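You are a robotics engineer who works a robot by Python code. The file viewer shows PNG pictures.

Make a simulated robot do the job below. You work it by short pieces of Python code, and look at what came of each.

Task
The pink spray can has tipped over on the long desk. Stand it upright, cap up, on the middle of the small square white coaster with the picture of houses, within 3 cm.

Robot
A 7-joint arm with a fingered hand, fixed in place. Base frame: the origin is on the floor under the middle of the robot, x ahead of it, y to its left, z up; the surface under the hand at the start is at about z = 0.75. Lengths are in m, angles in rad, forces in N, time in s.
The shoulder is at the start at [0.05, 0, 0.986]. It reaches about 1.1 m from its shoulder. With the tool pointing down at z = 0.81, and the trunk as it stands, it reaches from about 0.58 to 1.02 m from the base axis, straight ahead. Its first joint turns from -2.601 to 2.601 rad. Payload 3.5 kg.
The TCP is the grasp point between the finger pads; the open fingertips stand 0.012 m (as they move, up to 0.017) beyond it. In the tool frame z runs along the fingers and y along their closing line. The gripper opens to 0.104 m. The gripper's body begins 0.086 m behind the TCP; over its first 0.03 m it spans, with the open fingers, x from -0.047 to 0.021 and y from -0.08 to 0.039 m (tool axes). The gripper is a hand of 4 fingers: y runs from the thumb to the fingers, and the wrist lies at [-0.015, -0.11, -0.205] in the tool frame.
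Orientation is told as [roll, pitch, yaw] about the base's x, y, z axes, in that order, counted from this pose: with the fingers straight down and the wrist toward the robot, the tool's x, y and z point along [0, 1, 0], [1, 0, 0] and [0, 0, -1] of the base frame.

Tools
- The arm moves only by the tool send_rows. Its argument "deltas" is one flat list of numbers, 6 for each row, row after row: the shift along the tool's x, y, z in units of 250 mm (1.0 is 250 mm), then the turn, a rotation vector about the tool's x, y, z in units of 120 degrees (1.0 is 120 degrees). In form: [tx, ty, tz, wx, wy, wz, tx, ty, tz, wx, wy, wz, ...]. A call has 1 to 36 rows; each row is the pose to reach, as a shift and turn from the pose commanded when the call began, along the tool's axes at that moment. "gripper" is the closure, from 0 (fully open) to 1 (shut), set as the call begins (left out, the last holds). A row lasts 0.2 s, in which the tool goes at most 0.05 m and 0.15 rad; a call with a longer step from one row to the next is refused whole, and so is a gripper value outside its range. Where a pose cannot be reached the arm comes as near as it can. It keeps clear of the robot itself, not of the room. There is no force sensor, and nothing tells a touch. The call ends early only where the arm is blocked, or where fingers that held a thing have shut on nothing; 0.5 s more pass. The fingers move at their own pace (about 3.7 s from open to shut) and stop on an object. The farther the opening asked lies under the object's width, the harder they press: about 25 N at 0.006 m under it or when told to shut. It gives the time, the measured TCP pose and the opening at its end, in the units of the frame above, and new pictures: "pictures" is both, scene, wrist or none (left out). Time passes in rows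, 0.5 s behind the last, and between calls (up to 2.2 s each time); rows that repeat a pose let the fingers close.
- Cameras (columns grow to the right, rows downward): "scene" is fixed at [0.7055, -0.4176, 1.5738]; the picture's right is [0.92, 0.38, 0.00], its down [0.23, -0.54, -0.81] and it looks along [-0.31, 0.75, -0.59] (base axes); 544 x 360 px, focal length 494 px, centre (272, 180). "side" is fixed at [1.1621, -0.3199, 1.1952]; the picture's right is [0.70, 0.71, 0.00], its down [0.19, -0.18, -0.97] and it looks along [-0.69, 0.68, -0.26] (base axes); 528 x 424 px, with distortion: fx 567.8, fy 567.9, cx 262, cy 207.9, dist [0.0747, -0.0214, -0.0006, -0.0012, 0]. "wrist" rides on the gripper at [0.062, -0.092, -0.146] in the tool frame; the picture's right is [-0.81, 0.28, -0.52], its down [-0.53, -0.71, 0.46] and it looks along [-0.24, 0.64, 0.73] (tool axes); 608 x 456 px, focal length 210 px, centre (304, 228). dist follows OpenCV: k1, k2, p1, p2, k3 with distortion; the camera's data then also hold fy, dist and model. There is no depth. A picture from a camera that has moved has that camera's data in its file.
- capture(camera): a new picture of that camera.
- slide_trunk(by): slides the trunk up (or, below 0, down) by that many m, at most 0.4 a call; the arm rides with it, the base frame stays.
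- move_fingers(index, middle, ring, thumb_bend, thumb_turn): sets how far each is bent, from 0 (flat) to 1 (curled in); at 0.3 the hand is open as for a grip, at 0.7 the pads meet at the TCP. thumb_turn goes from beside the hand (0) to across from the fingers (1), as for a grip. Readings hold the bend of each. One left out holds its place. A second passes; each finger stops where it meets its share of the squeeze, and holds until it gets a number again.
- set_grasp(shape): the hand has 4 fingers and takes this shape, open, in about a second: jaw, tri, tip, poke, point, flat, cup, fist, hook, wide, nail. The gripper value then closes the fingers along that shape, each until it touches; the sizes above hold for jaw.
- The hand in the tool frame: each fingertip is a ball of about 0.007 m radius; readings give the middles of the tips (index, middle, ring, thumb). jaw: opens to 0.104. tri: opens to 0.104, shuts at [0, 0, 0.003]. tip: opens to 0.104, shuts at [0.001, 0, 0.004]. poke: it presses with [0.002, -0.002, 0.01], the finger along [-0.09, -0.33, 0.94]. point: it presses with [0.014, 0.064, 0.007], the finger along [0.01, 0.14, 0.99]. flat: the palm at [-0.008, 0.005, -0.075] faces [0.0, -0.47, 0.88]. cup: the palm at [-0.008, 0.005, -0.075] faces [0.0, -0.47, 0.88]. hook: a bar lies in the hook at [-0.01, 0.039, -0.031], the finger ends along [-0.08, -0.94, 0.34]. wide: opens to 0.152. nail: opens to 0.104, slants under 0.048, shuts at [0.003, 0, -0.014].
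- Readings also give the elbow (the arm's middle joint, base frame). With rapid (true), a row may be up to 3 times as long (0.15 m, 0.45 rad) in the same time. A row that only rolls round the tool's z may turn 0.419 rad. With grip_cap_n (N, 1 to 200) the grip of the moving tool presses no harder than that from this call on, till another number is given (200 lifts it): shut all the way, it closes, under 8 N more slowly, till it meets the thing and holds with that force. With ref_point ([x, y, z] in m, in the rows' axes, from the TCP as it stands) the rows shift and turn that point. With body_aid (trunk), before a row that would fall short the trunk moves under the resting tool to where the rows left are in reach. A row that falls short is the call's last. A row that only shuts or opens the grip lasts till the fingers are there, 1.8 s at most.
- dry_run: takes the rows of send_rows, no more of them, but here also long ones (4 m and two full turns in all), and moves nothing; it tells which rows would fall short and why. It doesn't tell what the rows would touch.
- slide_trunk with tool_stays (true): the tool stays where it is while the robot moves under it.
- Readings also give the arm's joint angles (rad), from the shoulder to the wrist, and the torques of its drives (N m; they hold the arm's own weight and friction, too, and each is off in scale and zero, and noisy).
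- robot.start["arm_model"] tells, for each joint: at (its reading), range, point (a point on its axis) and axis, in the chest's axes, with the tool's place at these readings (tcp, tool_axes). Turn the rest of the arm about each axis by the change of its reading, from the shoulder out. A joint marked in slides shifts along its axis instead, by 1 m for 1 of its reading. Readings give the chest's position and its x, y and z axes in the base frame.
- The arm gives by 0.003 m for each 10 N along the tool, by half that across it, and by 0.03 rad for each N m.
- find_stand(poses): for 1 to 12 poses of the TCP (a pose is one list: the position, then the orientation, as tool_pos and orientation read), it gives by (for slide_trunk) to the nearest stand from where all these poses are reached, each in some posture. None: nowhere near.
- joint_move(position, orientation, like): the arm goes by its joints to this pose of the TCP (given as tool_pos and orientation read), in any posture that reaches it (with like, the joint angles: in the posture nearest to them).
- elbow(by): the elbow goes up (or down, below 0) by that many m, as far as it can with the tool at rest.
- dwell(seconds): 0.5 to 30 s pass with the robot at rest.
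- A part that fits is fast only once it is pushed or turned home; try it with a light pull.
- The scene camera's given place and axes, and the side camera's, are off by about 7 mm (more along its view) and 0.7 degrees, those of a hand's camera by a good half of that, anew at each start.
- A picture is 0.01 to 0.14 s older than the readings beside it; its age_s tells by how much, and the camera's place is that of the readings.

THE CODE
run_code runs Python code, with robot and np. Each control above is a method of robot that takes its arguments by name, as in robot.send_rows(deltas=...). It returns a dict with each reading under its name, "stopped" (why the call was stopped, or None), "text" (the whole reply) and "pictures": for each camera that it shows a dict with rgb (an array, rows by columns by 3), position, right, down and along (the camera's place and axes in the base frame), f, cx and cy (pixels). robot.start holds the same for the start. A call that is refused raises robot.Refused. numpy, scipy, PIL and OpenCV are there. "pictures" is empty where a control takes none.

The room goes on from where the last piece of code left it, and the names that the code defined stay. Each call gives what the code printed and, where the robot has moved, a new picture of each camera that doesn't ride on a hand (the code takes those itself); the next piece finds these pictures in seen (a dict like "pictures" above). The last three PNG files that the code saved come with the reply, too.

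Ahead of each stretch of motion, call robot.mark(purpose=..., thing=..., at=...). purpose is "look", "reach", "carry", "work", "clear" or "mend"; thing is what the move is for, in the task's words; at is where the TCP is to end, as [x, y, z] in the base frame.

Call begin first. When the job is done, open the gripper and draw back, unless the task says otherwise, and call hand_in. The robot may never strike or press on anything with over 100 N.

Request:
begin()

```text
The code runs in /workdir/runs/start0.
time: 0.0
tool_pos: [0.0944, 0.6049, 0.9722]
orientation: [-0.002, -0.001, -0.001]
gripper_width: 0.1037
shape: jaw
bend: [0.3, 0.3, 0.3, 0.3, 0.97]
fingertips: [[0.0061, 0.0583, 0.0028], [-0.0111, 0.0586, 0.0043], [-0.0273, 0.0593, 0.0001], [-0.0006, -0.0595, 0.002]]
joint angles: [-1.679, 1.883, 0.131, 0.093, -0.679, -1.883, 1.463]
joint torques: [0.07, 15.13, 11.94, 8.11, -0.58, 0.48, -0.01]
elbow: [-0.003, 0.4952, 1.148]
trunk travel left (down, up): [-0.471, 0.239]
chest position: [-0.0002, 0.0014, 0.9861]
chest axes: [[1.0, -0.0002, 0.0011], [0.0002, 1.0, -0.0013], [-0.0011, 0.0013, 1.0]]
at 0 s; pictures: scene, side
```

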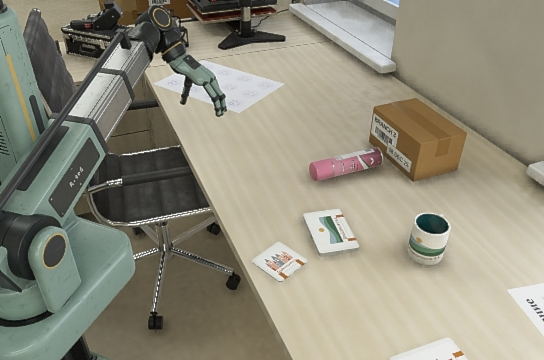

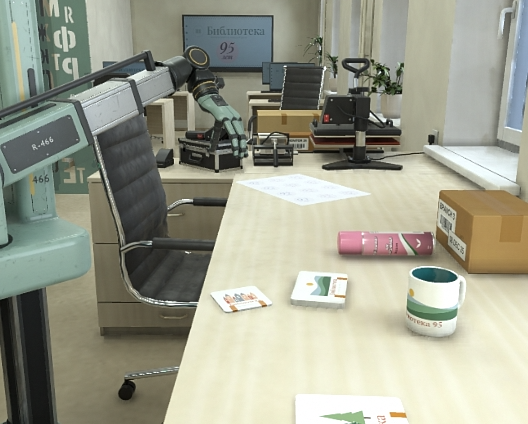

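```python
from PIL import Image
import cv2, json
s=robot.start
print({k:(v if k not in('pictures','text') else None) for k,v in s.items()})
P={}
for c in ['scene','side','wrist']:
    r=robot.capture(camera=c)
    P[c]=r['pictures'][c]
    print(c,{k:v for k,v in P[c].items() if k!='rgb'})
def crop(p,box,sc,name):
    im=Image.fromarray(p['rgb']).crop(box); im=im.resize((im.width*sc,im.height*sc),Image.BICUBIC); im.save(name)
crop(P['scene'],(240,120,420,300),6,'a.png')
crop(P['side'],(200,200,460,330),5,'b.png')
crop(P['wrist'],(0,0,608,456),2,'c.png')
```

```text
{'stopped': None, 'text': None, 'time': 0.0, 'tool_pos': [0.0944, 0.6049, 0.9722], 'orientation': [-0.002, -0.001, -0.001], 'gripper_width': 0.1037, 'shape': 'jaw', 'bend': [0.3, 0.3, 0.3, 0.3, 0.97], 'fingertips': [[0.0061, 0.0583, 0.0028], [-0.0111, 0.0586, 0.0043], [-0.0273, 0.0593, 0.0001], [-0.0006, -0.0595, 0.002]], 'joint angles': [-1.679, 1.883, 0.131, 0.093, -0.679, -1.883, 1.463], 'joint torques': [0.07, 15.13, 11.94, 8.11, -0.58, 0.48, -0.01], 'elbow': [-0.003, 0.4952, 1.148], 'trunk travel left (down, up)': [-0.471, 0.239], 'chest position': [-0.0002, 0.0014, 0.9861], 'chest axes': [[1.0, -0.0002, 0.0011], [0.0002, 1.0, -0.0013], [-0.0011, 0.0013, 1.0]], 'pictures': None, 'arm_model': {'at': [-1.67883, 1.88286, 0.1302, 0.09198, -0.67963, -1.88269, 1.46293], 'range': [[-2.56563, 2.56563], [0.66323, 2.40855], [0.0, 0.24435], [0.0, 0.24435], [-2.86234, 2.86234], [-2.00713, 2.00713], [-3.00197, 3.00197]], 'point': [[0.051, -0.0011, -0.1294], [0.0511, -0.0013, 0.0006], [0.0092, 0.3866, 0.127], [-0.0023, 0.4924, 0.1615], [-0.0023, 0.4924, 0.1615], [-0.0125, 0.587, 0.1924], [0.0265, 0.5871, 0.1404]], 'axis': [[-0.0011, 0.0013, -1.0], [0.9942, 0.1079, -0.001], [-0.1023, 0.9458, 0.3083], [-0.1023, 0.9458,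 0.3083], [-0.1023, 0.9458, 0.3083], [0.7948, -0.1087, 0.5971], [0.6007, 0.0012, -0.7994]], 'slides': [False, False, True, True, False, False, False], 'tcp': [0.0977, 0.6023, -0.013], 'tool_axes': [[0.0001, 1.0, 0.0016], [1.0, -0.0001, -0.0013], [-0.0013, 0.0016, -1.0]]}}
scene {'position': array([ 0.7055, -0.4176,  1.5738]), 'right': array([0.9235, 0.3835, 0.    ]), 'down': array([ 0.2257, -0.5436, -0.8084]), 'along': array([-0.31  ,  0.7466, -0.5886]), 'f': 494.5, 'cx': 272.0, 'cy': 180.0, 'age_s': 0.022}
side {'position': array([ 1.1621, -0.3199,  1.1952]), 'right': array([0.6993, 0.7148, 0.    ]), 'down': array([ 0.187 , -0.183 , -0.9652]), 'along': array([-0.6899,  0.675 , -0.2616]), 'f': 567.8, 'cx': 262.0, 'cy': 207.9, 'fy': 567.9, 'dist': array([ 0.0747, -0.0214, -0.0006, -0.0012,  0.    ]), 'model': 'radial', 'age_s': 0.042}
wrist {'position': array([0.0042, 0.6669, 1.1169]), 'right': array([ 0.2747, -0.81  ,  0.5182]), 'down': array([-0.7131, -0.5331, -0.4552]), 'along': array([ 0.6449, -0.2445, -0.724 ]), 'f': 210.1, 'cx': 304.0, 'cy': 228.0, 'age_s': 0.033}
at 0 s; pictures: a.png, b.png, c.png
```

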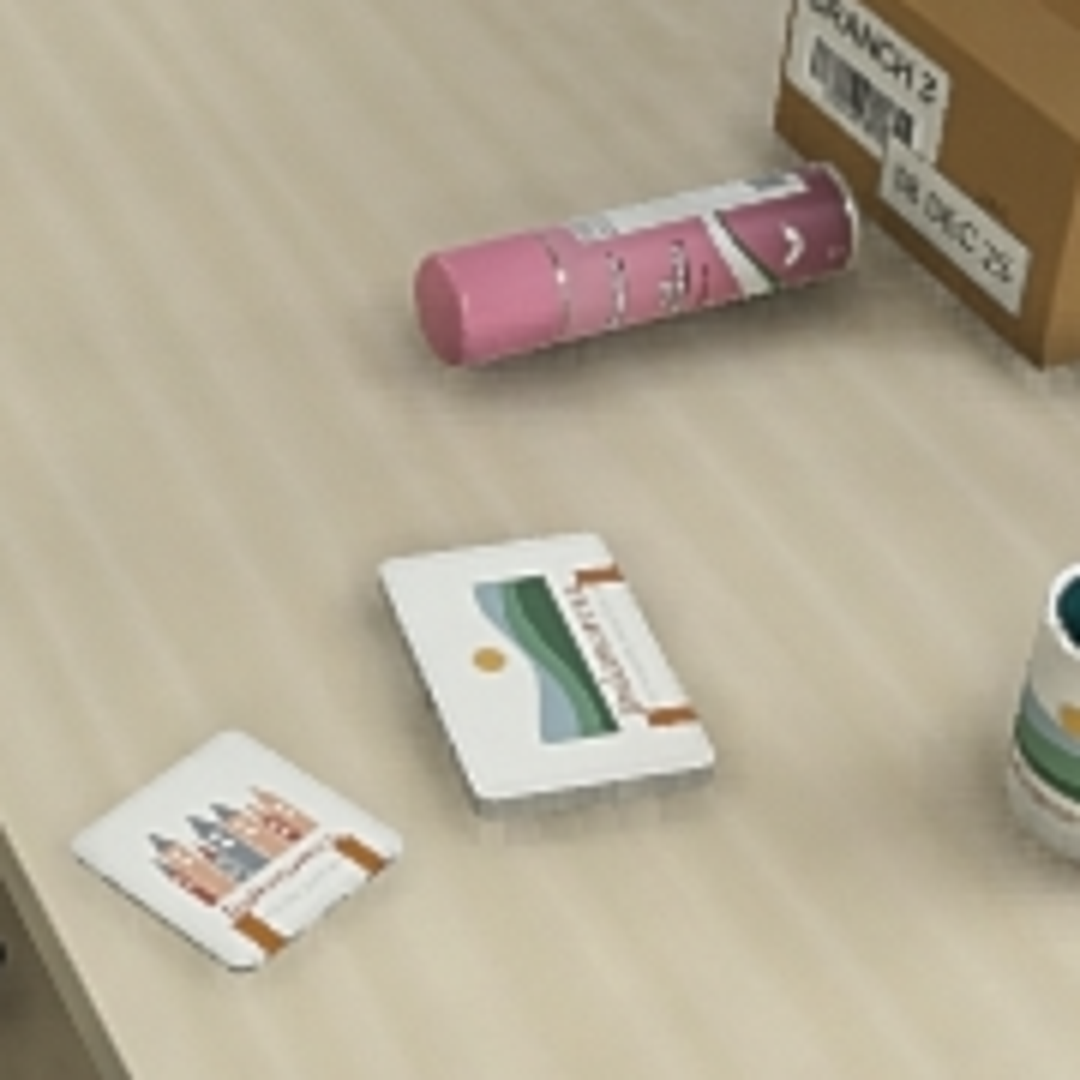

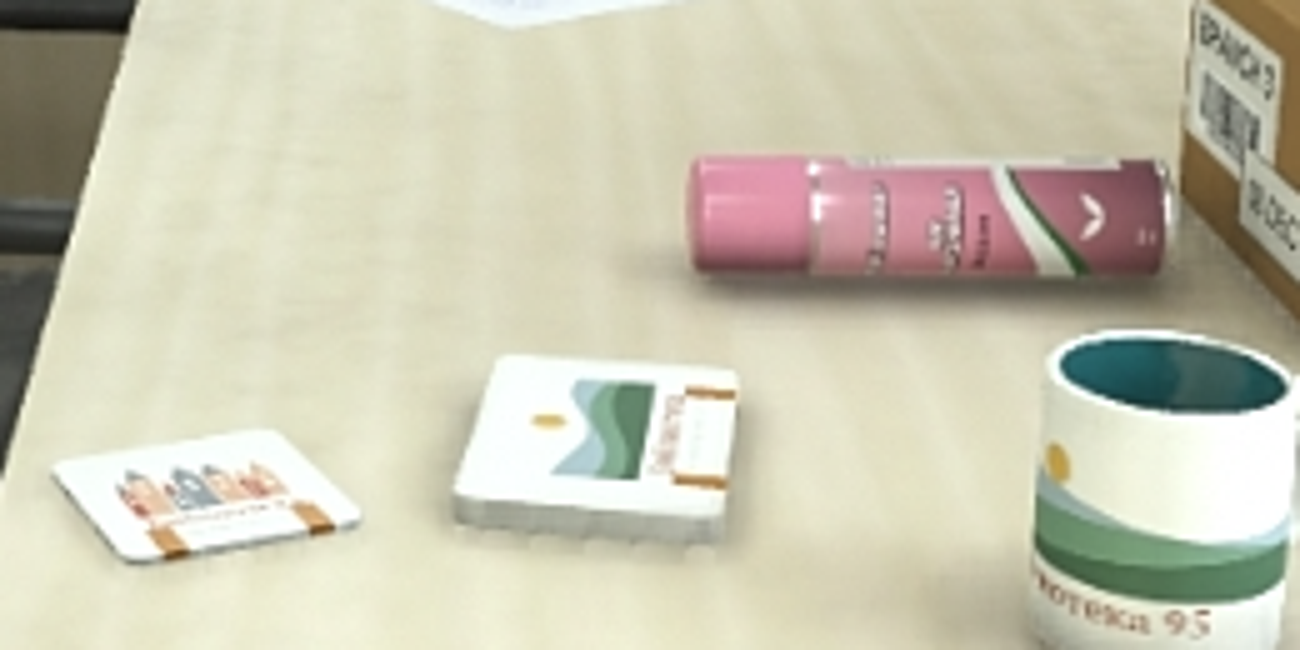

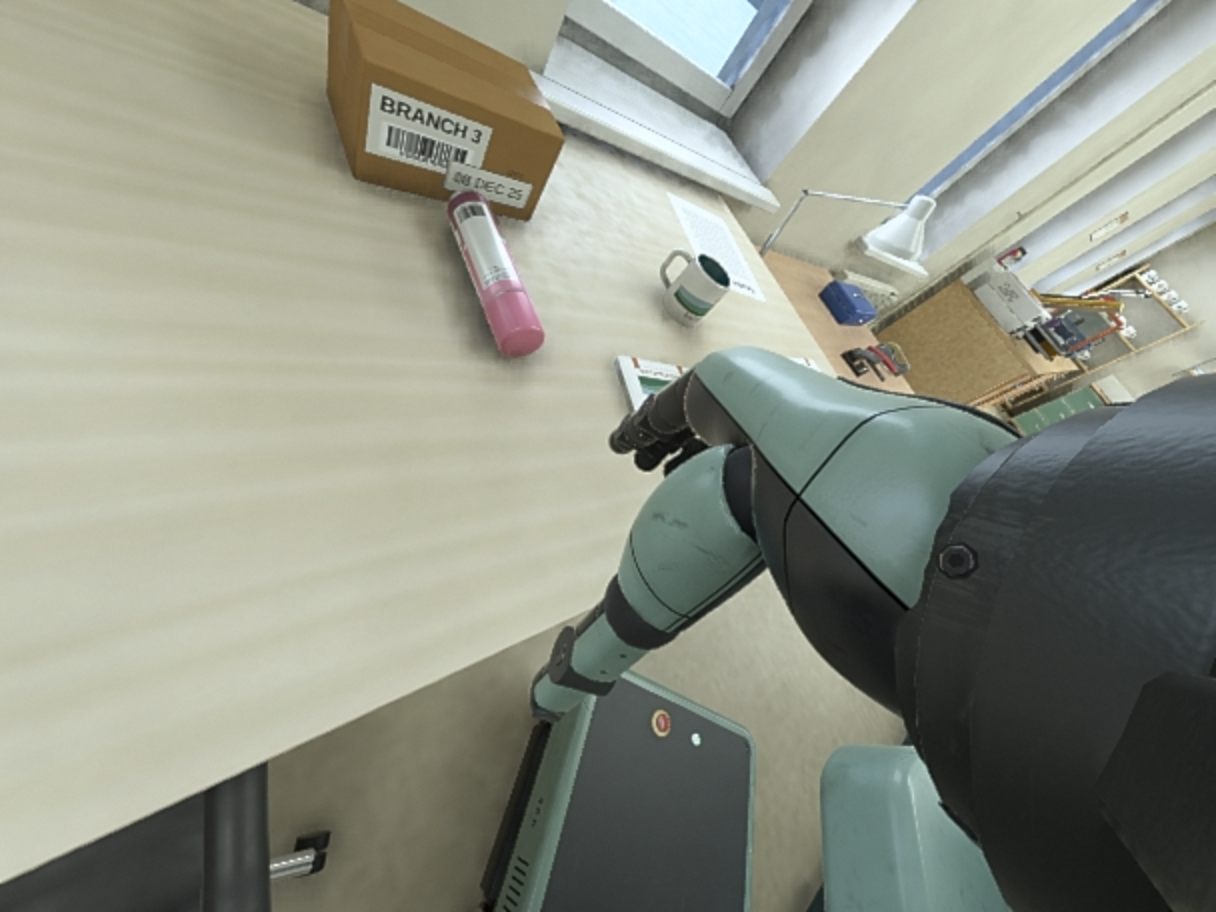

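```python
from scipy.spatial.transform import Rotation as Rot
from scipy.optimize import least_squares
np.set_printoptions(precision=4,suppress=True)
def ray(p,uv):
    K=np.array([[p['f'],0,p['cx']],[0,p.get('fy',p['f']),p['cy']],[0,0,1]])
    x,y=cv2.undistortPoints(np.array([[uv]],float),K,np.array(p.get('dist',np.zeros(5)),float))[0,0]
    d=x*np.array(p['right'])+y*np.array(p['down'])+np.array(p['along']); return np.array(p['position']),d/np.linalg.norm(d)
def proj(p,X):
    X=np.atleast_2d(X)-np.array(p['position'])
    Xc=X@np.array([p['right'],p['down'],p['along']]).T
    K=np.array([[p['f'],0,p['cx']],[0,p.get('fy',p['f']),p['cy']],[0,0,1]])
    return cv2.projectPoints(Xc,np.zeros(3),np.zeros(3),K,np.array(p.get('dist',np.zeros(5)),float))[0][:,0]
def onz(p,uv,z):
    o,d=ray(p,uv); return o+d*(z-o[2])/d[2]
def tri(l):
    A=np.zeros((3,3));b=np.zeros(3);R=[ray(p,uv) for p,uv in l]
    for o,d in R:
        M=np.eye(3)-np.outer(d,d);A+=M;b+=M@o
    X=np.linalg.solve(A,b);return X,[round(float(np.linalg.norm(np.cross(X-o,d))),4) for o,d in R]
sc=lambda u,v:(P['scene'],(240+u/6,120+v/6))
sd=lambda u,v:(P['side'],(200+u/5,200+v/5))
wr=lambda u,v:(P['wrist'],(u/2,v/2))
co=[(sc(66,848),sd(47,466)),(sc(232,724),sd(272,427)),(sc(410,846),sd(367,520)),(sc(243,975),sd(130,563))]
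for c in co: print('coaster',tri(c),onz(*c[0],.753),onz(*c[1],.753))
for c in [(sc(375,561),sd(497,354)),(sc(598,530),sd(741,368)),(sc(721,765),sd(724,517)),(sc(478,803),sd(450,495))]: print('other',tri(c))
print('box corner',tri([sc(1043,367),wr(529,221)]),tri([sc(775,135),wr(354,178)]))
print('cap',tri([sc(440,308),sd(692,215),wr(523,342)]))
print('base',tri([sc(835,215),sd(1172,217),wr(466,204)]))
crop(P['scene'],(295,135,400,195),12,'a.png')
crop(P['side'],(325,215,445,270),10,'b.png')
crop(P['wrist'],(205,80,300,190),10,'c.png')
```

```text
coaster (array([0.3433, 0.3315, 0.7359]), [0.0039, 0.0039]) [0.3505 0.3114 0.753 ] [0.3713 0.3131 0.753 ]
coaster (array([0.3771, 0.4223, 0.7356]), [0.0038, 0.0038]) [0.3834 0.4    0.753 ] [0.4043 0.4005 0.753 ]
coaster (array([0.4679, 0.3848, 0.7361]), [0.0044, 0.0044]) [0.4719 0.363  0.753 ] [0.4912 0.3658 0.753 ]
coaster (array([0.4318, 0.2979, 0.7354]), [0.0043, 0.0043]) [0.437  0.2777 0.753 ] [0.4574 0.2805 0.753 ]
other (array([0.3989, 0.5353, 0.7425]), [0.0038, 0.0038])
other (array([0.4834, 0.594 , 0.7432]), [0.0049, 0.0049])
other (array([0.571 , 0.4684, 0.7441]), [0.005, 0.005])
other (array([0.4876, 0.4093, 0.7448]), [0.0046, 0.0046])
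box corner (array([0.6448, 0.7964, 0.744 ]), [0.0072, 0.0072]) (array([0.4763, 0.9606, 0.7421]), [0.0091, 0.0091])
cap (array([0.3795, 0.6944, 0.769 ]), [0.0084, 0.0036, 0.0081])
base (array([0.5343, 0.8535, 0.7677]), [0.0108, 0.0045, 0.0095])
at 0 s; pictures: a.png, b.png, c.png
```

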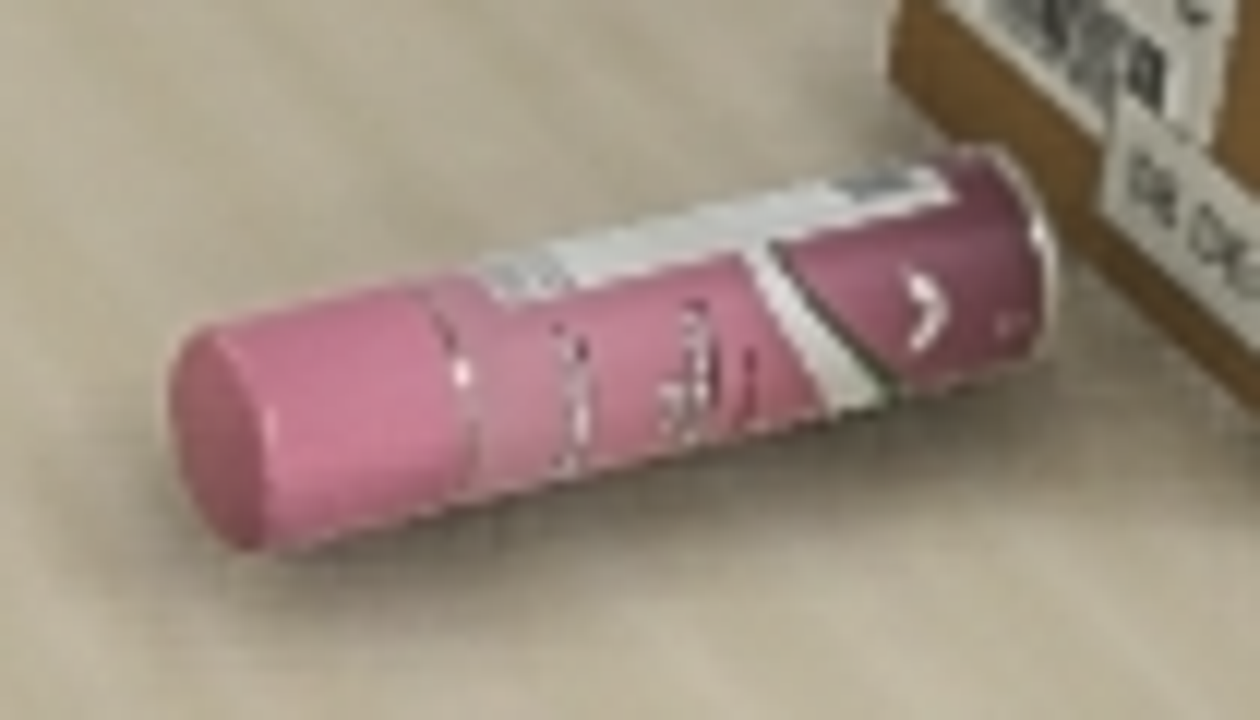

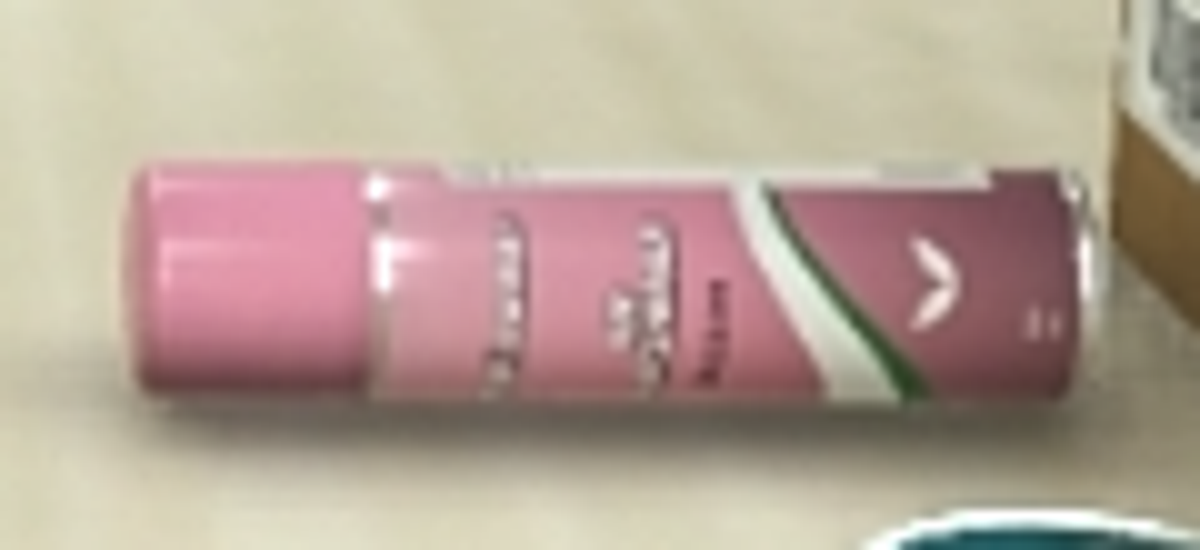

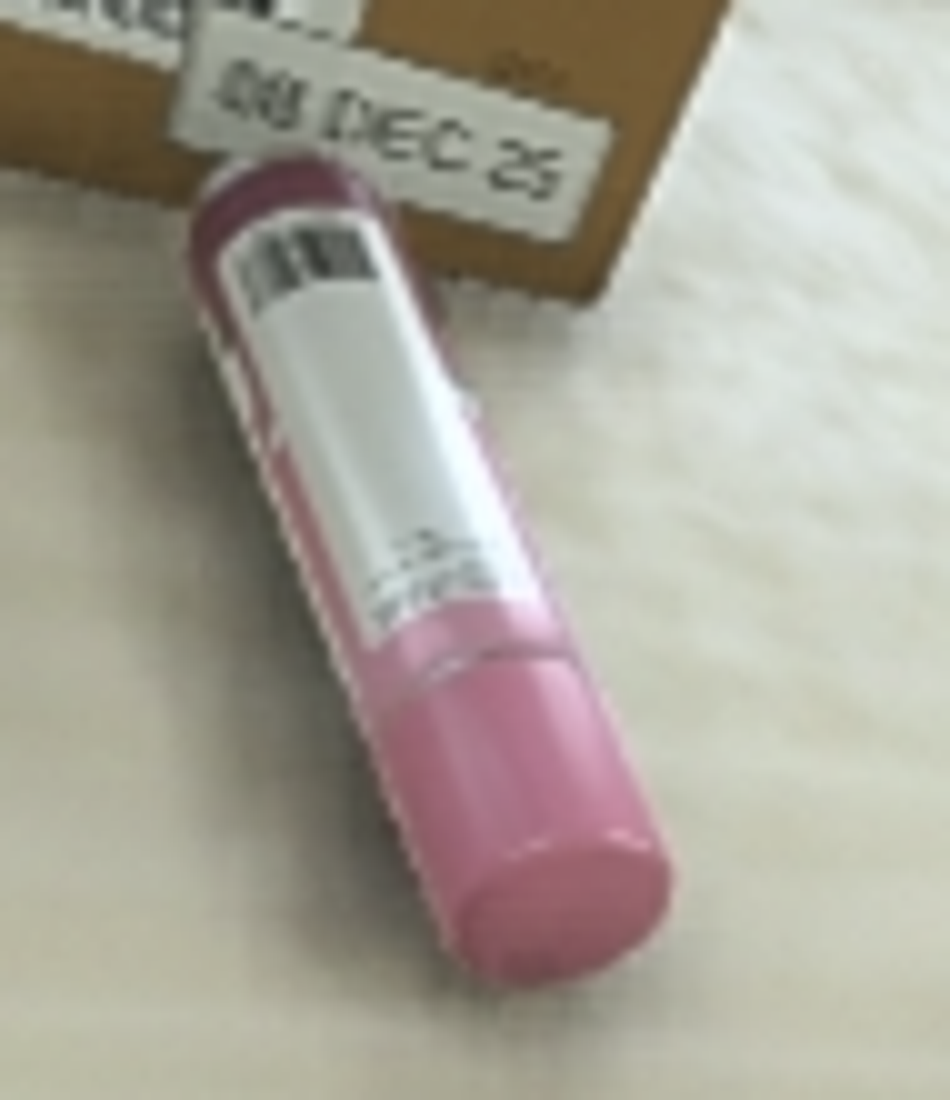

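```python
from PIL import ImageDraw
R0=np.array([[0,1,0],[1,0,0],[0,0,-1]],float).T
def Rof(o): return Rot.from_euler('xyz',o).as_matrix()@R0
def oof(R): return Rot.from_matrix(R@R0.T).as_euler('xyz')
def tips(r): return np.array(r['tool_pos'])+np.array(r['fingertips'])@Rof(r['orientation']).T
def crop2(p,box,sc,name,pts=None,lines=None):
    im=Image.fromarray(p['rgb']).crop(box); im=im.resize((im.width*sc,im.height*sc),Image.BICUBIC)
    d=ImageDraw.Draw(im)
    if pts is not None:
        for u,v in proj(p,pts):
            u=(u-box[0])*sc;v=(v-box[1])*sc; d.ellipse((u-3,v-3,u+3,v+3),outline='red')
    for L in (lines or []):
        d.line([tuple(q) for q in (proj(p,L)-np.array(box[:2]))*sc],fill='blue')
    im.save(name)
crop2(P['scene'],(140,20,300,130),8,'a.png',tips(s))
crop2(P['side'],(170,60,390,215),6,'b.png',tips(s))
crop2(P['wrist'],(240,160,400,380),5,'c.png',tips(s))
```

```text
at 0 s; pictures: a.png, b.png, c.png
```

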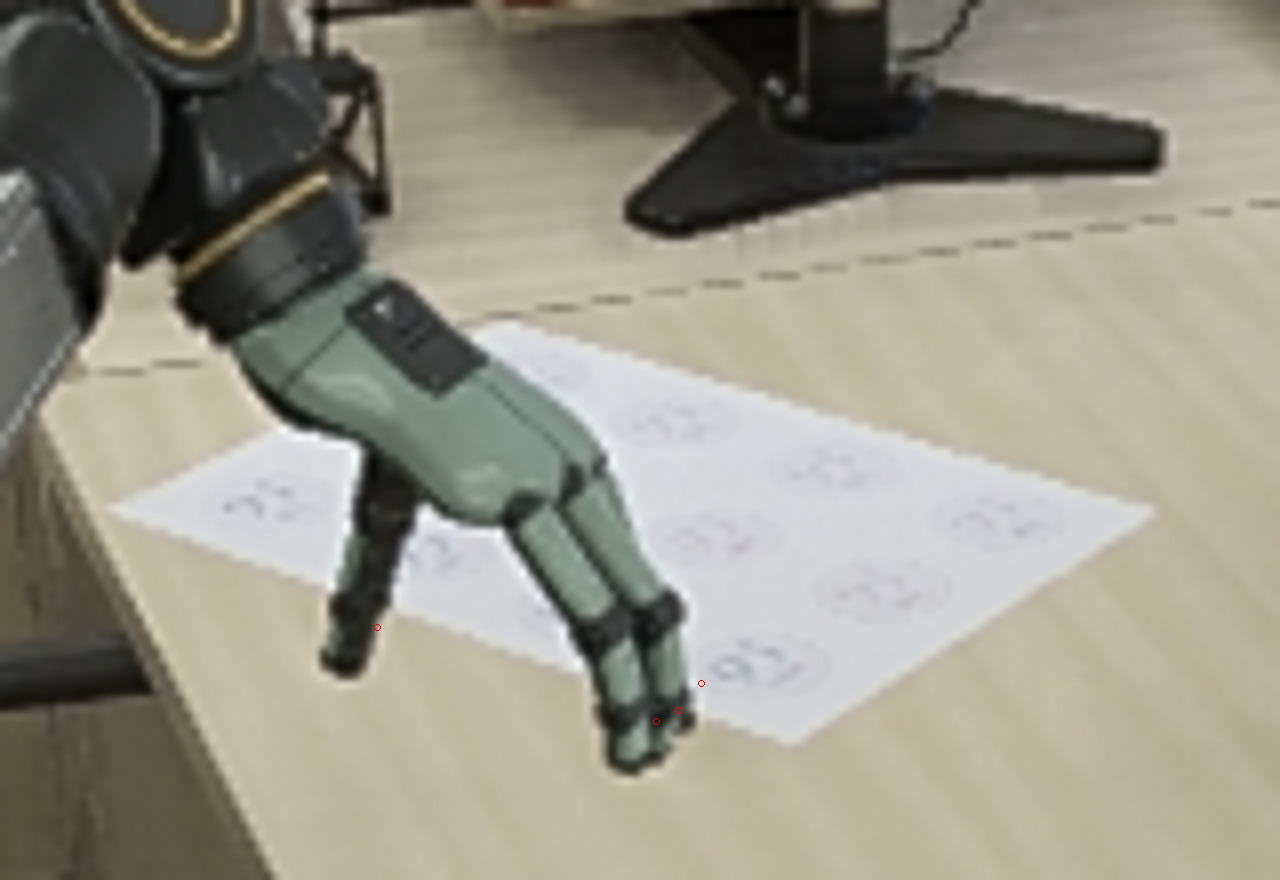

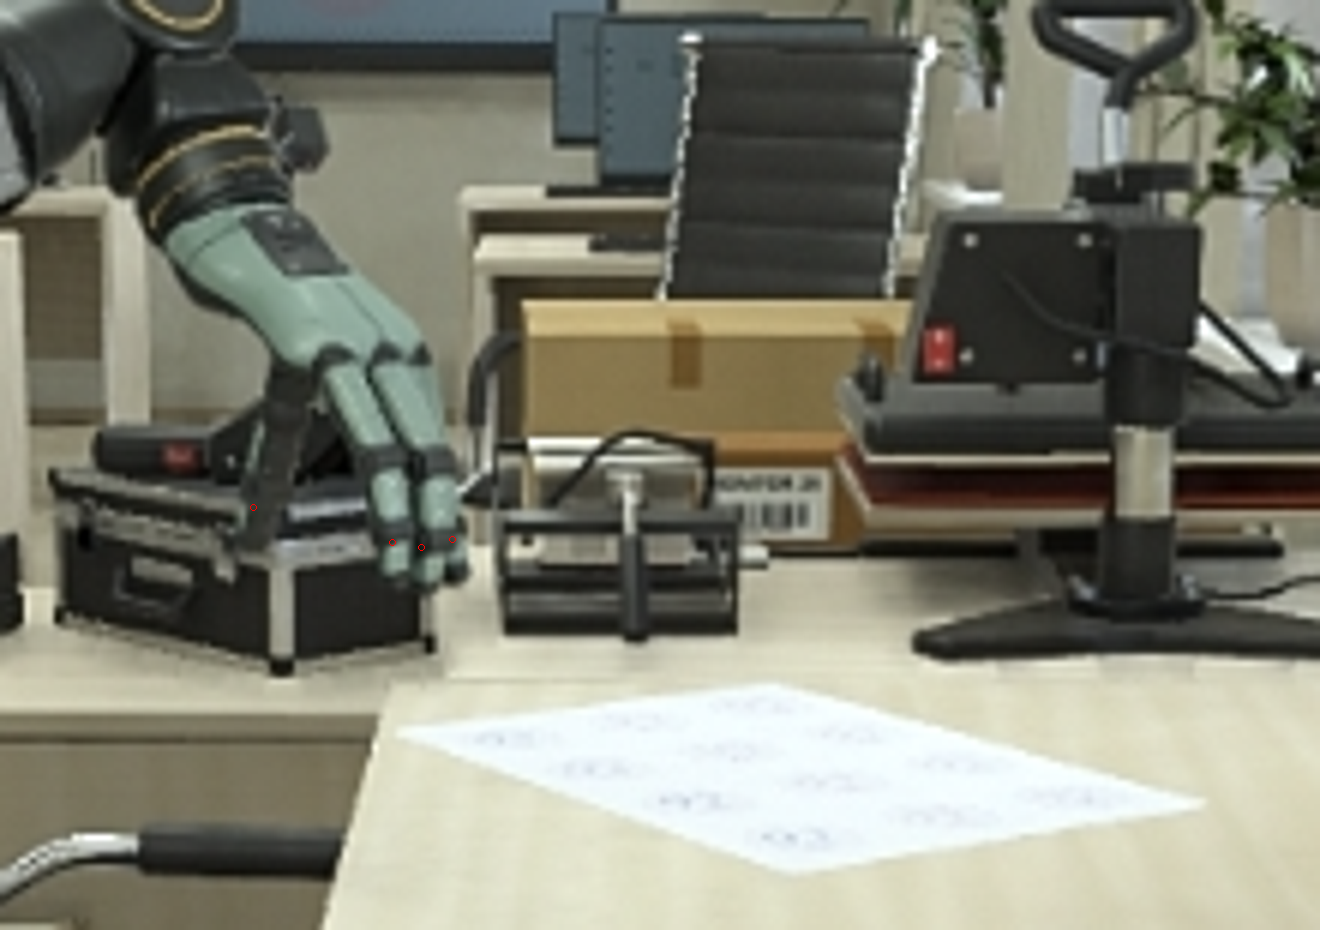

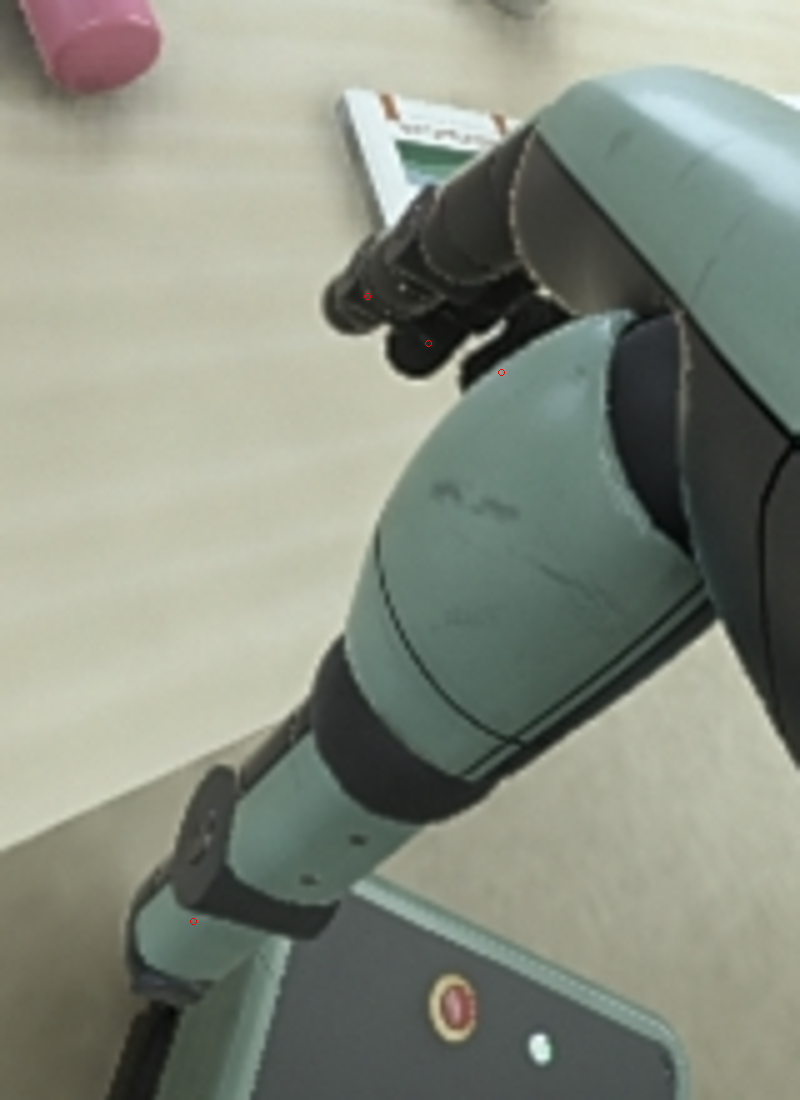

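```python
crop2(P['scene'],(355,85,544,320),5,'a.png')
crop2(P['side'],(390,175,528,345),7,'b.png')
crop2(P['wrist'],(150,0,400,210),5,'c.png')
```

```text
at 0 s; pictures: a.png, b.png, c.png
```

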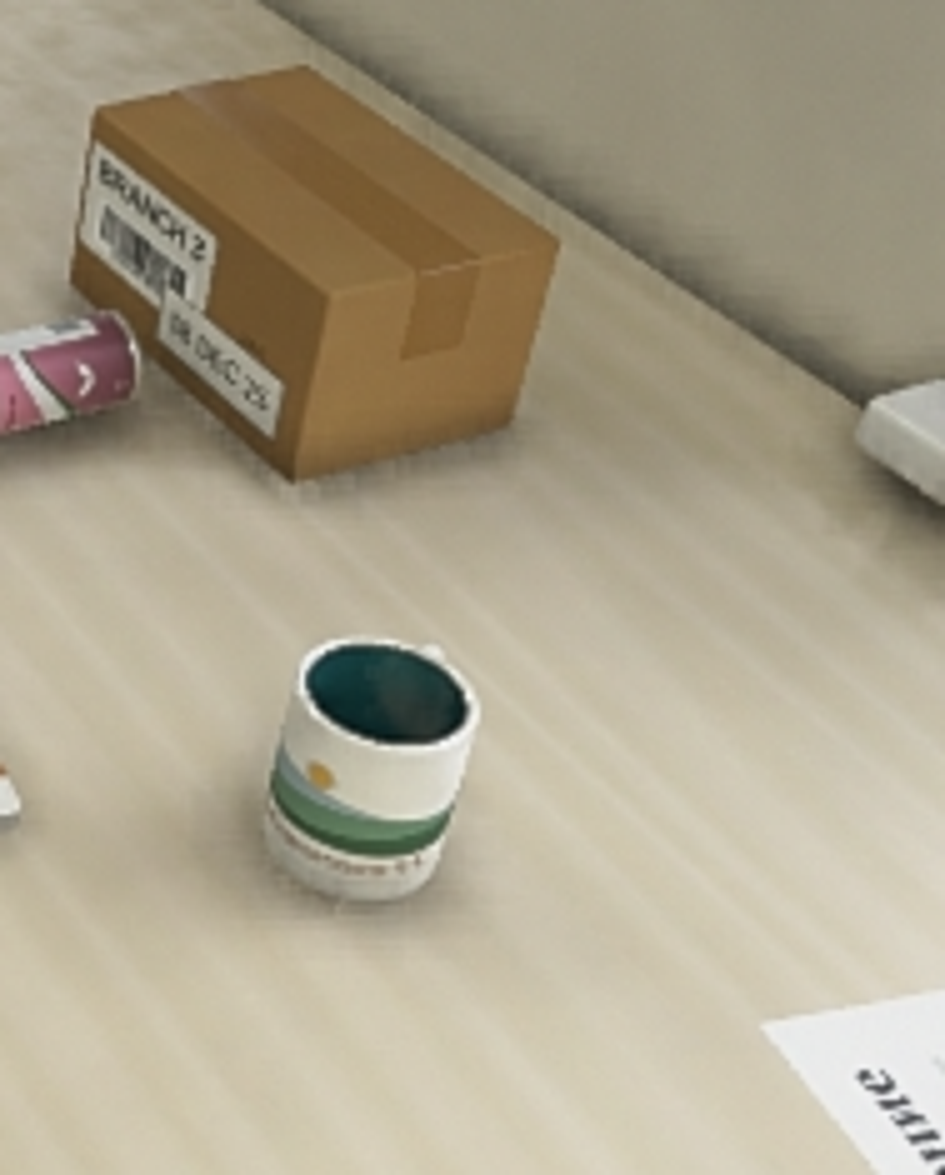

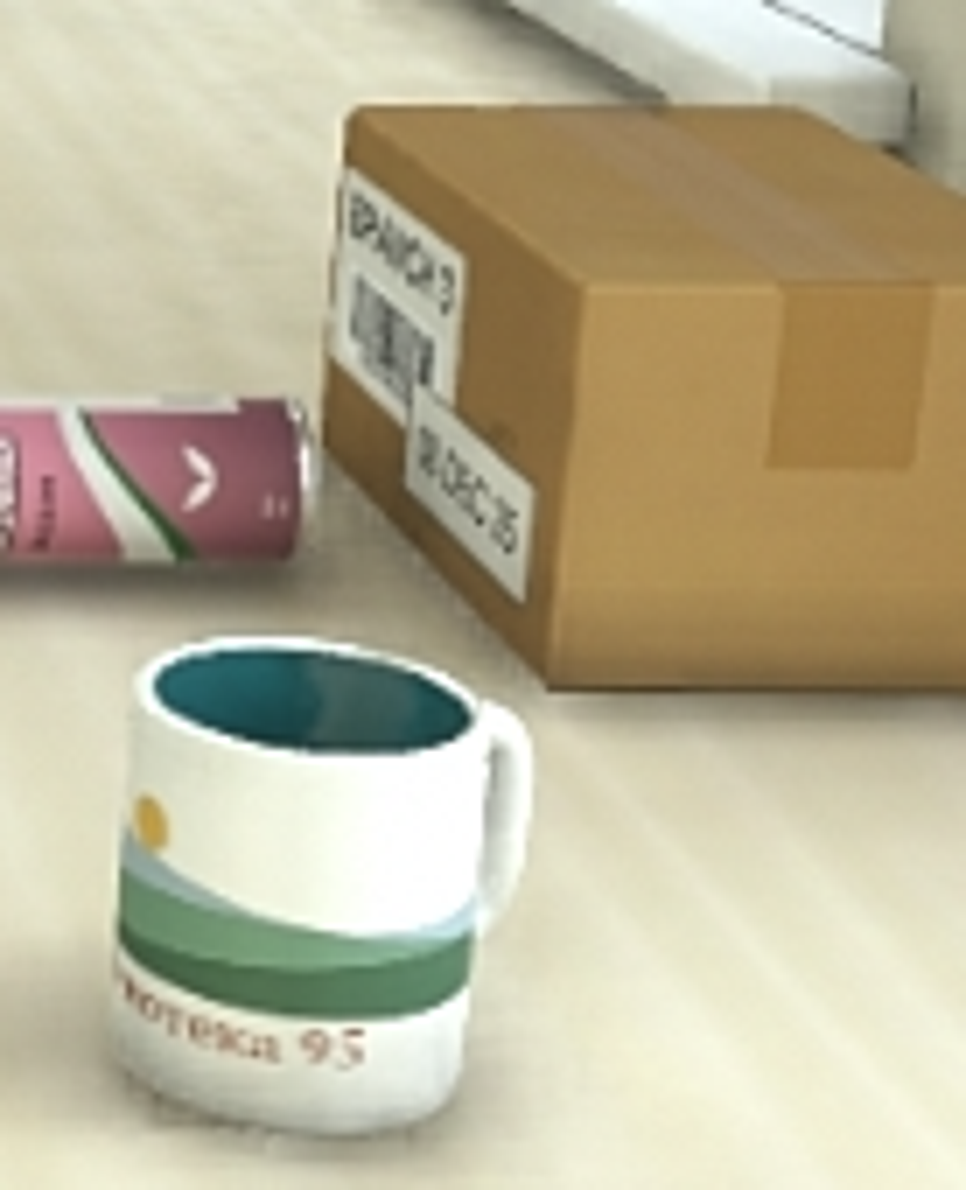

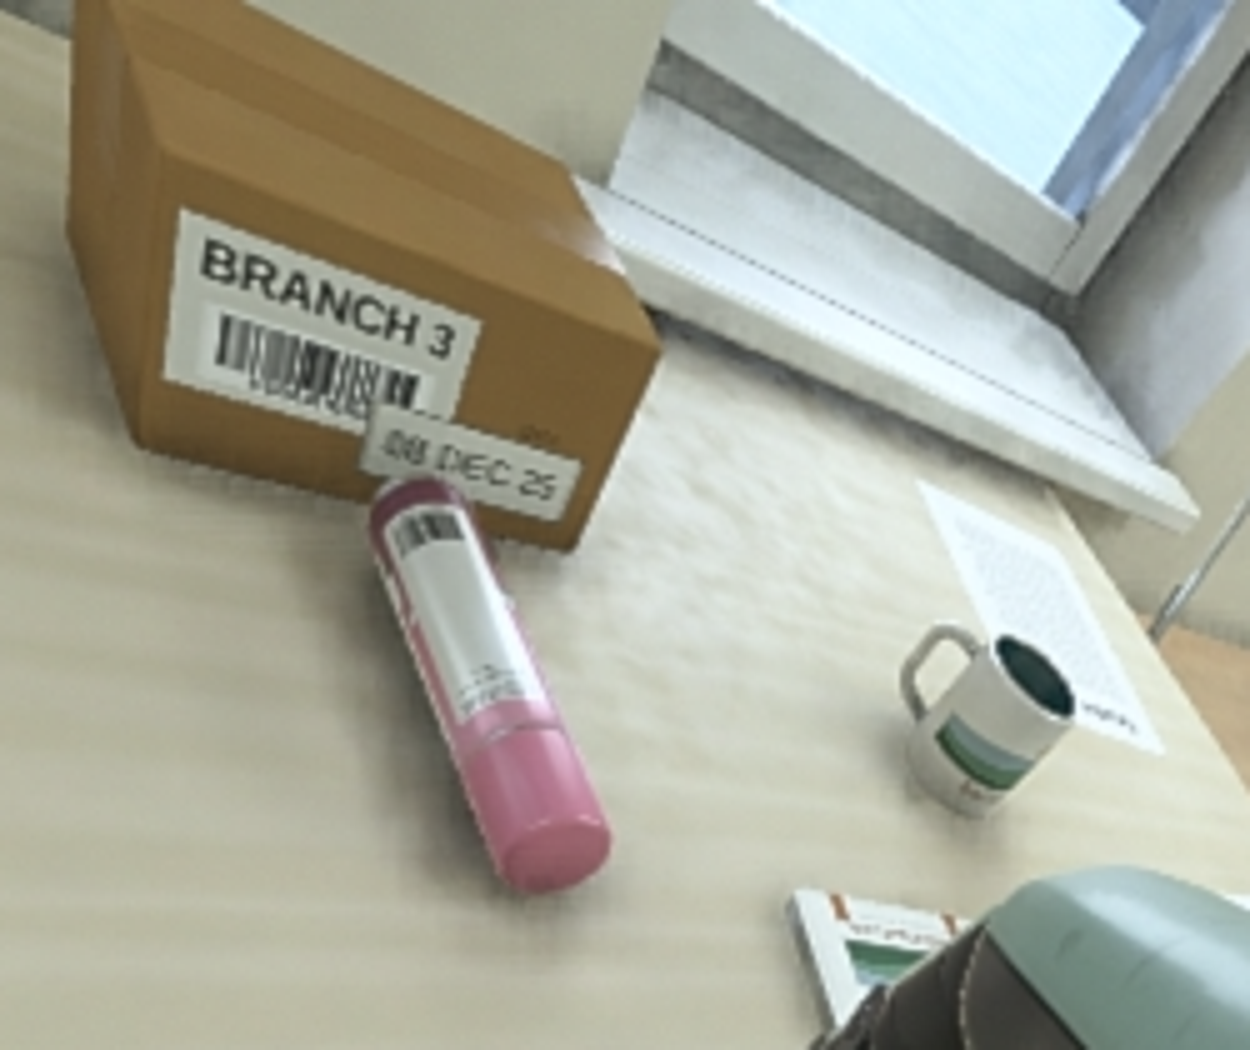

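```python
def mk(c,x0,y0,k): return lambda u,v:(c,np.array([x0+u/k,y0+v/k]))
A=mk('scene',355,85,5);B=mk('side',390,175,7);C=mk('wrist',150,0,5)
S1=mk('scene',240,120,6);D1=mk('side',200,200,5);S2=mk('scene',140,20,8);D2=mk('side',170,60,6);W2=mk('wrist',240,160,5)
pts={ # name:(obs,height over table or None)
'bbn':([A(295,483),B(549,691),C(571,553)],0),
'btn':([A(330,295),B(583,287),C(662,347)],None),
'btl':([A(95,108),B(348,106),C(162,147)],None),
'bbl':([A(69,284),B(322,447),C(138,447)],0),
'btbr':([A(560,240),C(566,165)],None),
'btbl':([A(309,64),B(802,105)],None),
'l1':([A(217,236),B(467,256),C(481,321)],None),
'l2':([A(284,386),B(536,490),C(581,463)],None),
'l3':([A(275,440),B(525,605),C(559,521)],None),
'mug':([A(387,693),B(314,701),C(1034,676)],None),
'st1':([S1(598,530),D1(741,368),C(793,889)],None),
'st0':([S1(375,561),D1(497,354)],None),
'st2':([S1(721,765),D1(724,517)],None),
'st3':([S1(478,803),D1(450,495)],None),
'sun':([S1(489,660),D1(548,421)],None),
'c0':([S1(66,848),D1(47,466)],.004),'c1':([S1(232,724),D1(272,427)],.004),'c2':([S1(410,846),D1(367,520)],.004),'c3':([S1(243,975),D1(130,563)],.004),
'p0':([S2(107,511),D2(394,733)],0),'p1':([S2(1157,511),D2(1209,802)],0),'p2':([S2(795,746),D2(795,874)],0),'p3':([S2(505,318),D2(775,683)],0)}
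T0=tips(s)
known=[(T0[3],S2(345,657),.7),(T0[2],S2(628,752),.7),(T0[1],S2(650,745),.7),(T0[0],S2(675,716),.7),
(T0[3],D2(255,532),1),(T0[2],D2(397,570),.7),(T0[1],D2(427,575),.7),(T0[0],D2(455,567),.7),
(T0[0],W2(352,305),1.5),(T0[1],W2(416,350),1.5),(T0[3],W2(175,950),3)]
def adj(p,x):
    q=dict(p);M=np.array([p['right'],p['down'],p['along']]).T
    q['position']=np.array(p['position'])+M@x[:3];M=M@Rot.from_rotvec(x[3:]).as_matrix()
    q['right'],q['down'],q['along']=M.T;return q
def cidx(c): return 0 if c.startswith('scene') else 1 if c.startswith('side') else 2
def bundle():
    names=list(pts)
    X0=[tri([(P[c],uv) for c,uv in pts[n][0]])[0] for n in names]
    def res(x):
        Q={c:adj(P[c],x[6*cidx(c):6*cidx(c)+6]) for c in P};zt=x[18];X=x[19:].reshape(-1,3);r=[]
        sg=np.array([.005,.005,.01,.008,.008,.008])
        r+=list(x[:6]/sg)+list(x[6:12]/sg)+list(x[12:18]/sg/.6)+[(zt-.75)/.006]
        for n,Xi in zip(names,X):
            for c,uv in pts[n][0]: r+=list((proj(Q[c],Xi)[0]-uv)/.5)
            if pts[n][1] is not None: r.append((Xi[2]-zt-pts[n][1])/.001)
        for Xk,(c,uv),sg in known: r+=list((proj(Q[c],Xk)[0]-uv)/sg)
        return np.array(r)
    o=least_squares(res,np.r_[np.zeros(18),.75,np.ravel(X0)],loss='soft_l1',x_scale=.01)
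    x=o.x;cov=np.sqrt(np.diag(np.linalg.inv(o.jac.T@o.jac)))
    print(o.cost,len(o.fun),x[:18].reshape(3,6),x[18],cov[18],np.abs(o.fun).max())
    XX=dict(zip(names,x[19:].reshape(-1,3)))
    for n,c in zip(names,cov[19:].reshape(-1,3)): print(n,XX[n],c)
    return x,XX,{c:adj(P[c],x[6*cidx(c):6*cidx(c)+6]) for c in P}
xb,XX,Q=bundle()
print(np.mean([XX['c%d'%i] for i in range(4)],0))
for l in [[S1(440,308),D1(697,215),mk('wrist',205,80,10)(560,915)],[S1(832,215),D1(1168,217),mk('wrist',205,80,10)(292,235)]]:
    print(tri([(Q[c],uv) for c,uv in l]))
```

```text
9.352513707410816 161 [[ 0.0014 -0.0078  0.0011  0.002   0.006  -0.0012]
 [ 0.0008 -0.0013  0.0008  0.0071 -0.0018  0.0024]
 [ 0.0028 -0.0025  0.0019 -0.0041 -0.0002  0.0026]] 0.749106486989816 0.0017922574425597462 1.555444729884614
bbn [0.6492 0.7967 0.7488] [0.0031 0.0031 0.002 ]
btn [0.6476 0.7965 0.8756] [0.0029 0.0029 0.0019]
btl [0.4812 0.9604 0.8756] [0.0025 0.0031 0.0019]
bbl [0.4815 0.9604 0.7497] [0.0025 0.0033 0.002 ]
btbr [0.758  0.9065 0.8753] [0.0037 0.0037 0.0024]
btbl [0.5933 1.0685 0.8774] [0.0034 0.0064 0.0027]
l1 [0.5773 0.8631 0.8585] [0.0027 0.0029 0.0019]
l2 [0.6332 0.8083 0.8056] [0.0029 0.0029 0.002 ]
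l3 [0.6339 0.8072 0.769 ] [0.0029 0.003  0.0021]
mug [0.7217 0.5146 0.8426] [0.0031 0.0028 0.0019]
st1 [0.491  0.585  0.7612] [0.0023 0.0021 0.0018]
st0 [0.4079 0.527  0.7608] [0.0027 0.0034 0.0026]
st2 [0.5766 0.4629 0.7605] [0.0028 0.0032 0.0024]
st3 [0.4944 0.4043 0.7614] [0.0026 0.0029 0.0024]
sun [0.4728 0.4849 0.7615] [0.0026 0.0031 0.0024]
c0 [0.3524 0.3271 0.7532] [0.0025 0.0025 0.0019]
c1 [0.3858 0.4164 0.7532] [0.0024 0.0025 0.0019]
c2 [0.4751 0.3798 0.7531] [0.0025 0.0025 0.0019]
c3 [0.4398 0.2937 0.7528] [0.0026 0.0026 0.0019]
p0 [-0.3955  1.0618  0.749 ] [0.0065 0.0069 0.002 ]
p1 [0.0755 1.2601 0.7492] [0.0041 0.0071 0.002 ]
p2 [0.0161 0.9751 0.749 ] [0.0035 0.0049 0.002 ]
p3 [-0.3335  1.3478  0.749 ] [0.0069 0.0092 0.002 ]
[0.4133 0.3543 0.7531]
(array([0.381 , 0.6954, 0.7777]), [0.0007, 0.0007, 0.0003])
(array([0.5352, 0.8479, 0.7775]), [0.0013, 0.0011, 0.0006])
at 0 s; pictures: none, as the robot has not moved
```

```python
def cyl_lines(p,a,b,r):
    u=(b-a)/np.linalg.norm(b-a);v=np.array(p['position'])-a;v-=u*(u@v);D=np.linalg.norm(v);v/=D;w=np.cross(u,v)
    t=np.linspace(0,2*np.pi,40);ring=r*(np.outer(np.cos(t),v)+np.outer(np.sin(t),w));c=r/D;sn=np.sqrt(1-c*c)
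    return [a+ring,b+ring]+[np.array([a,b])+r*(c*v+k*sn*w) for k in(1,-1)]
A3=mk('scene',295,135,12);B3=mk('side',325,215,10);C3=mk('wrist',205,80,10)
sil=[A3(300,305),A3(400,284),A3(700,207),A3(940,152),A3(300,543),A3(470,503),A3(750,432),A3(1000,366),
B3(200,161),B3(340,160),B3(700,165),B3(1030,169),B3(200,397),B3(340,398),B3(700,401),B3(1030,404),
C3(196,300),C3(362,720),C3(430,905),C3(420,270),C3(575,635),C3(655,820)]
ends=[[A3(220,438),B3(137,278),C3(560,915)],[B3(1085,287)]]
def fitcan(Q,sil,ends,a0,b0,r0=None,L0=None,rims=([],[])):
    def res(x):
        a,b,r=x[:3],x[3:6],x[6];u=(b-a)/np.linalg.norm(b-a);o=[]
        for c,uv in sil:
            p,d=ray(Q[c],uv);n=np.cross(d,u);n/=np.linalg.norm(n);o.append((abs(n@(a-p))-r)*Q[c]['f']/np.linalg.norm((a+b)/2-p))
        for e,l in zip((a,b),ends):
            for c,uv in l:o+=list((proj(Q[c],e)[0]-uv)*.7)
        for i,l in enumerate(rims):
            for c,uv in l:
                pp=proj(Q[c],cyl_lines(Q[c],a,b,r)[i]);o.append(cv2.pointPolygonTest(((pp-uv)*1000).astype(np.float32),(0,0),True)/1000)
        if r0:o.append((r-r0)/.0003)
        if L0:o.append((np.linalg.norm(b-a)-L0)/.001)
        return o
    o=least_squares(res,np.r_[a0,b0,.026],diff_step=1e-5);print('cost',o.cost,np.abs(o.fun).max());return o.x[:3],o.x[3:6],o.x[6]
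ca,cb,cr=fitcan(Q,sil,ends,[.381,.695,.777],[.535,.848,.777]);print(ca,cb,cr,np.linalg.norm(ca-cb))
crop2(Q['scene'],(295,135,400,195),8,'a.png',lines=cyl_lines(Q['scene'],ca,cb,cr))
crop2(Q['side'],(325,215,445,270),8,'b.png',lines=cyl_lines(Q['side'],ca,cb,cr))
crop2(Q['wrist'],(205,80,300,190),6,'c.png',lines=cyl_lines(Q['wrist'],ca,cb,cr))
am=s['arm_model'];rng=np.array(am['range'])
def fk(q,ch=np.array(s['chest position'])):
    p=np.array(am['tcp']);R=np.array(am['tool_axes']).T
    for i in range(6,-1,-1):
        d=q[i]-am['at'][i];ax=np.array(am['axis'][i]);ax=ax/np.linalg.norm(ax)
        if am['slides'][i]: p=p+ax*d
        else:
            M=Rot.from_rotvec(ax*d).as_matrix();o=np.array(am['point'][i]);p=o+M@(p-o);R=M@R
    return p+ch,R
def ik(p,R,q0,ch=np.array(s['chest position'])):
    def res(q):
        a,b=fk(q,ch);return np.r_[a-p,.3*Rot.from_matrix(b@R.T).as_rotvec(),.01*(q[2]-q[3])]
    return least_squares(res,q0).x
ax=cb-ca;ax[2]=0;ax/=np.linalg.norm(ax);dn=np.array([0,0,-1.])
def Rg_(th):
    z=np.cos(th)*dn+np.sin(th)*ax;x=np.cos(th)*ax-np.sin(th)*dn;return np.array([x,np.cross(z,x),z]).T
Rz=lambda a:Rot.from_rotvec([0,0,a]).as_matrix()
cst=np.mean([XX['c%d'%i] for i in range(4)],0)
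Rg=Rg_(np.radians(18));pg=(ca+cb)/2
q=ik(pg,Rg,am['at']);print('grasp',q,oof(Rg))
Rup=Rot.from_rotvec(np.cross(ax,dn)*np.pi/2).as_matrix()
for ph in(0,15,25,30,35,45):
    Rf=Rz(-np.radians(ph))@Rup@Rg;pf=cst+[0,0,.11]
    print(ph,ik(pf,Rf,q),ik(pf-.08*Rf[:,2]+[0,0,.03],Rf,q))
```

```text
cost 0.4808331050659059 0.37715924485277125
[0.3815 0.6939 0.7778] [0.5357 0.8486 0.7766] 0.02750690074140464 0.21847905195645487
grasp [-1.2378  1.5475  0.2203  0.2203 -0.7083 -1.5939  2.1274] [ 0.3142  0.     -0.7838]
0 [-0.9347  1.5054  0.1533  0.1533 -1.0157 -2.536   0.7001] [-0.9204  1.5817  0.1902  0.1902 -1.1256 -2.5602  0.5681]
15 [-0.8573  1.507   0.1614  0.1614 -0.8139 -2.6833  0.9198] [-0.8261  1.5817  0.1968  0.1968 -0.9772 -2.7058  0.7396]
25 [-0.8047  1.5075  0.1639  0.1639 -0.5976 -2.7629  1.1476] [-0.7628  1.5818  0.1977  0.1977 -0.8092 -2.7927  0.9225]
30 [-0.7782  1.5076  0.1643  0.1643 -0.4556 -2.7935  1.2954] [-0.7312  1.5819  0.1971  0.1971 -0.6908 -2.8306  1.0483]
35 [-0.7518  1.5076  0.1641  0.1641 -0.2901 -2.8155  1.4666] [-0.6996  1.582   0.1958  0.1958 -0.5416 -2.8628  1.2048]
45 [-0.6991  1.5073  0.162   0.162   0.0852 -2.8276  1.8534] [-0.6367  1.5822  0.1912  0.1912 -0.144  -2.901   1.6171]
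at 0 s; pictures: a.png, b.png, c.png
```

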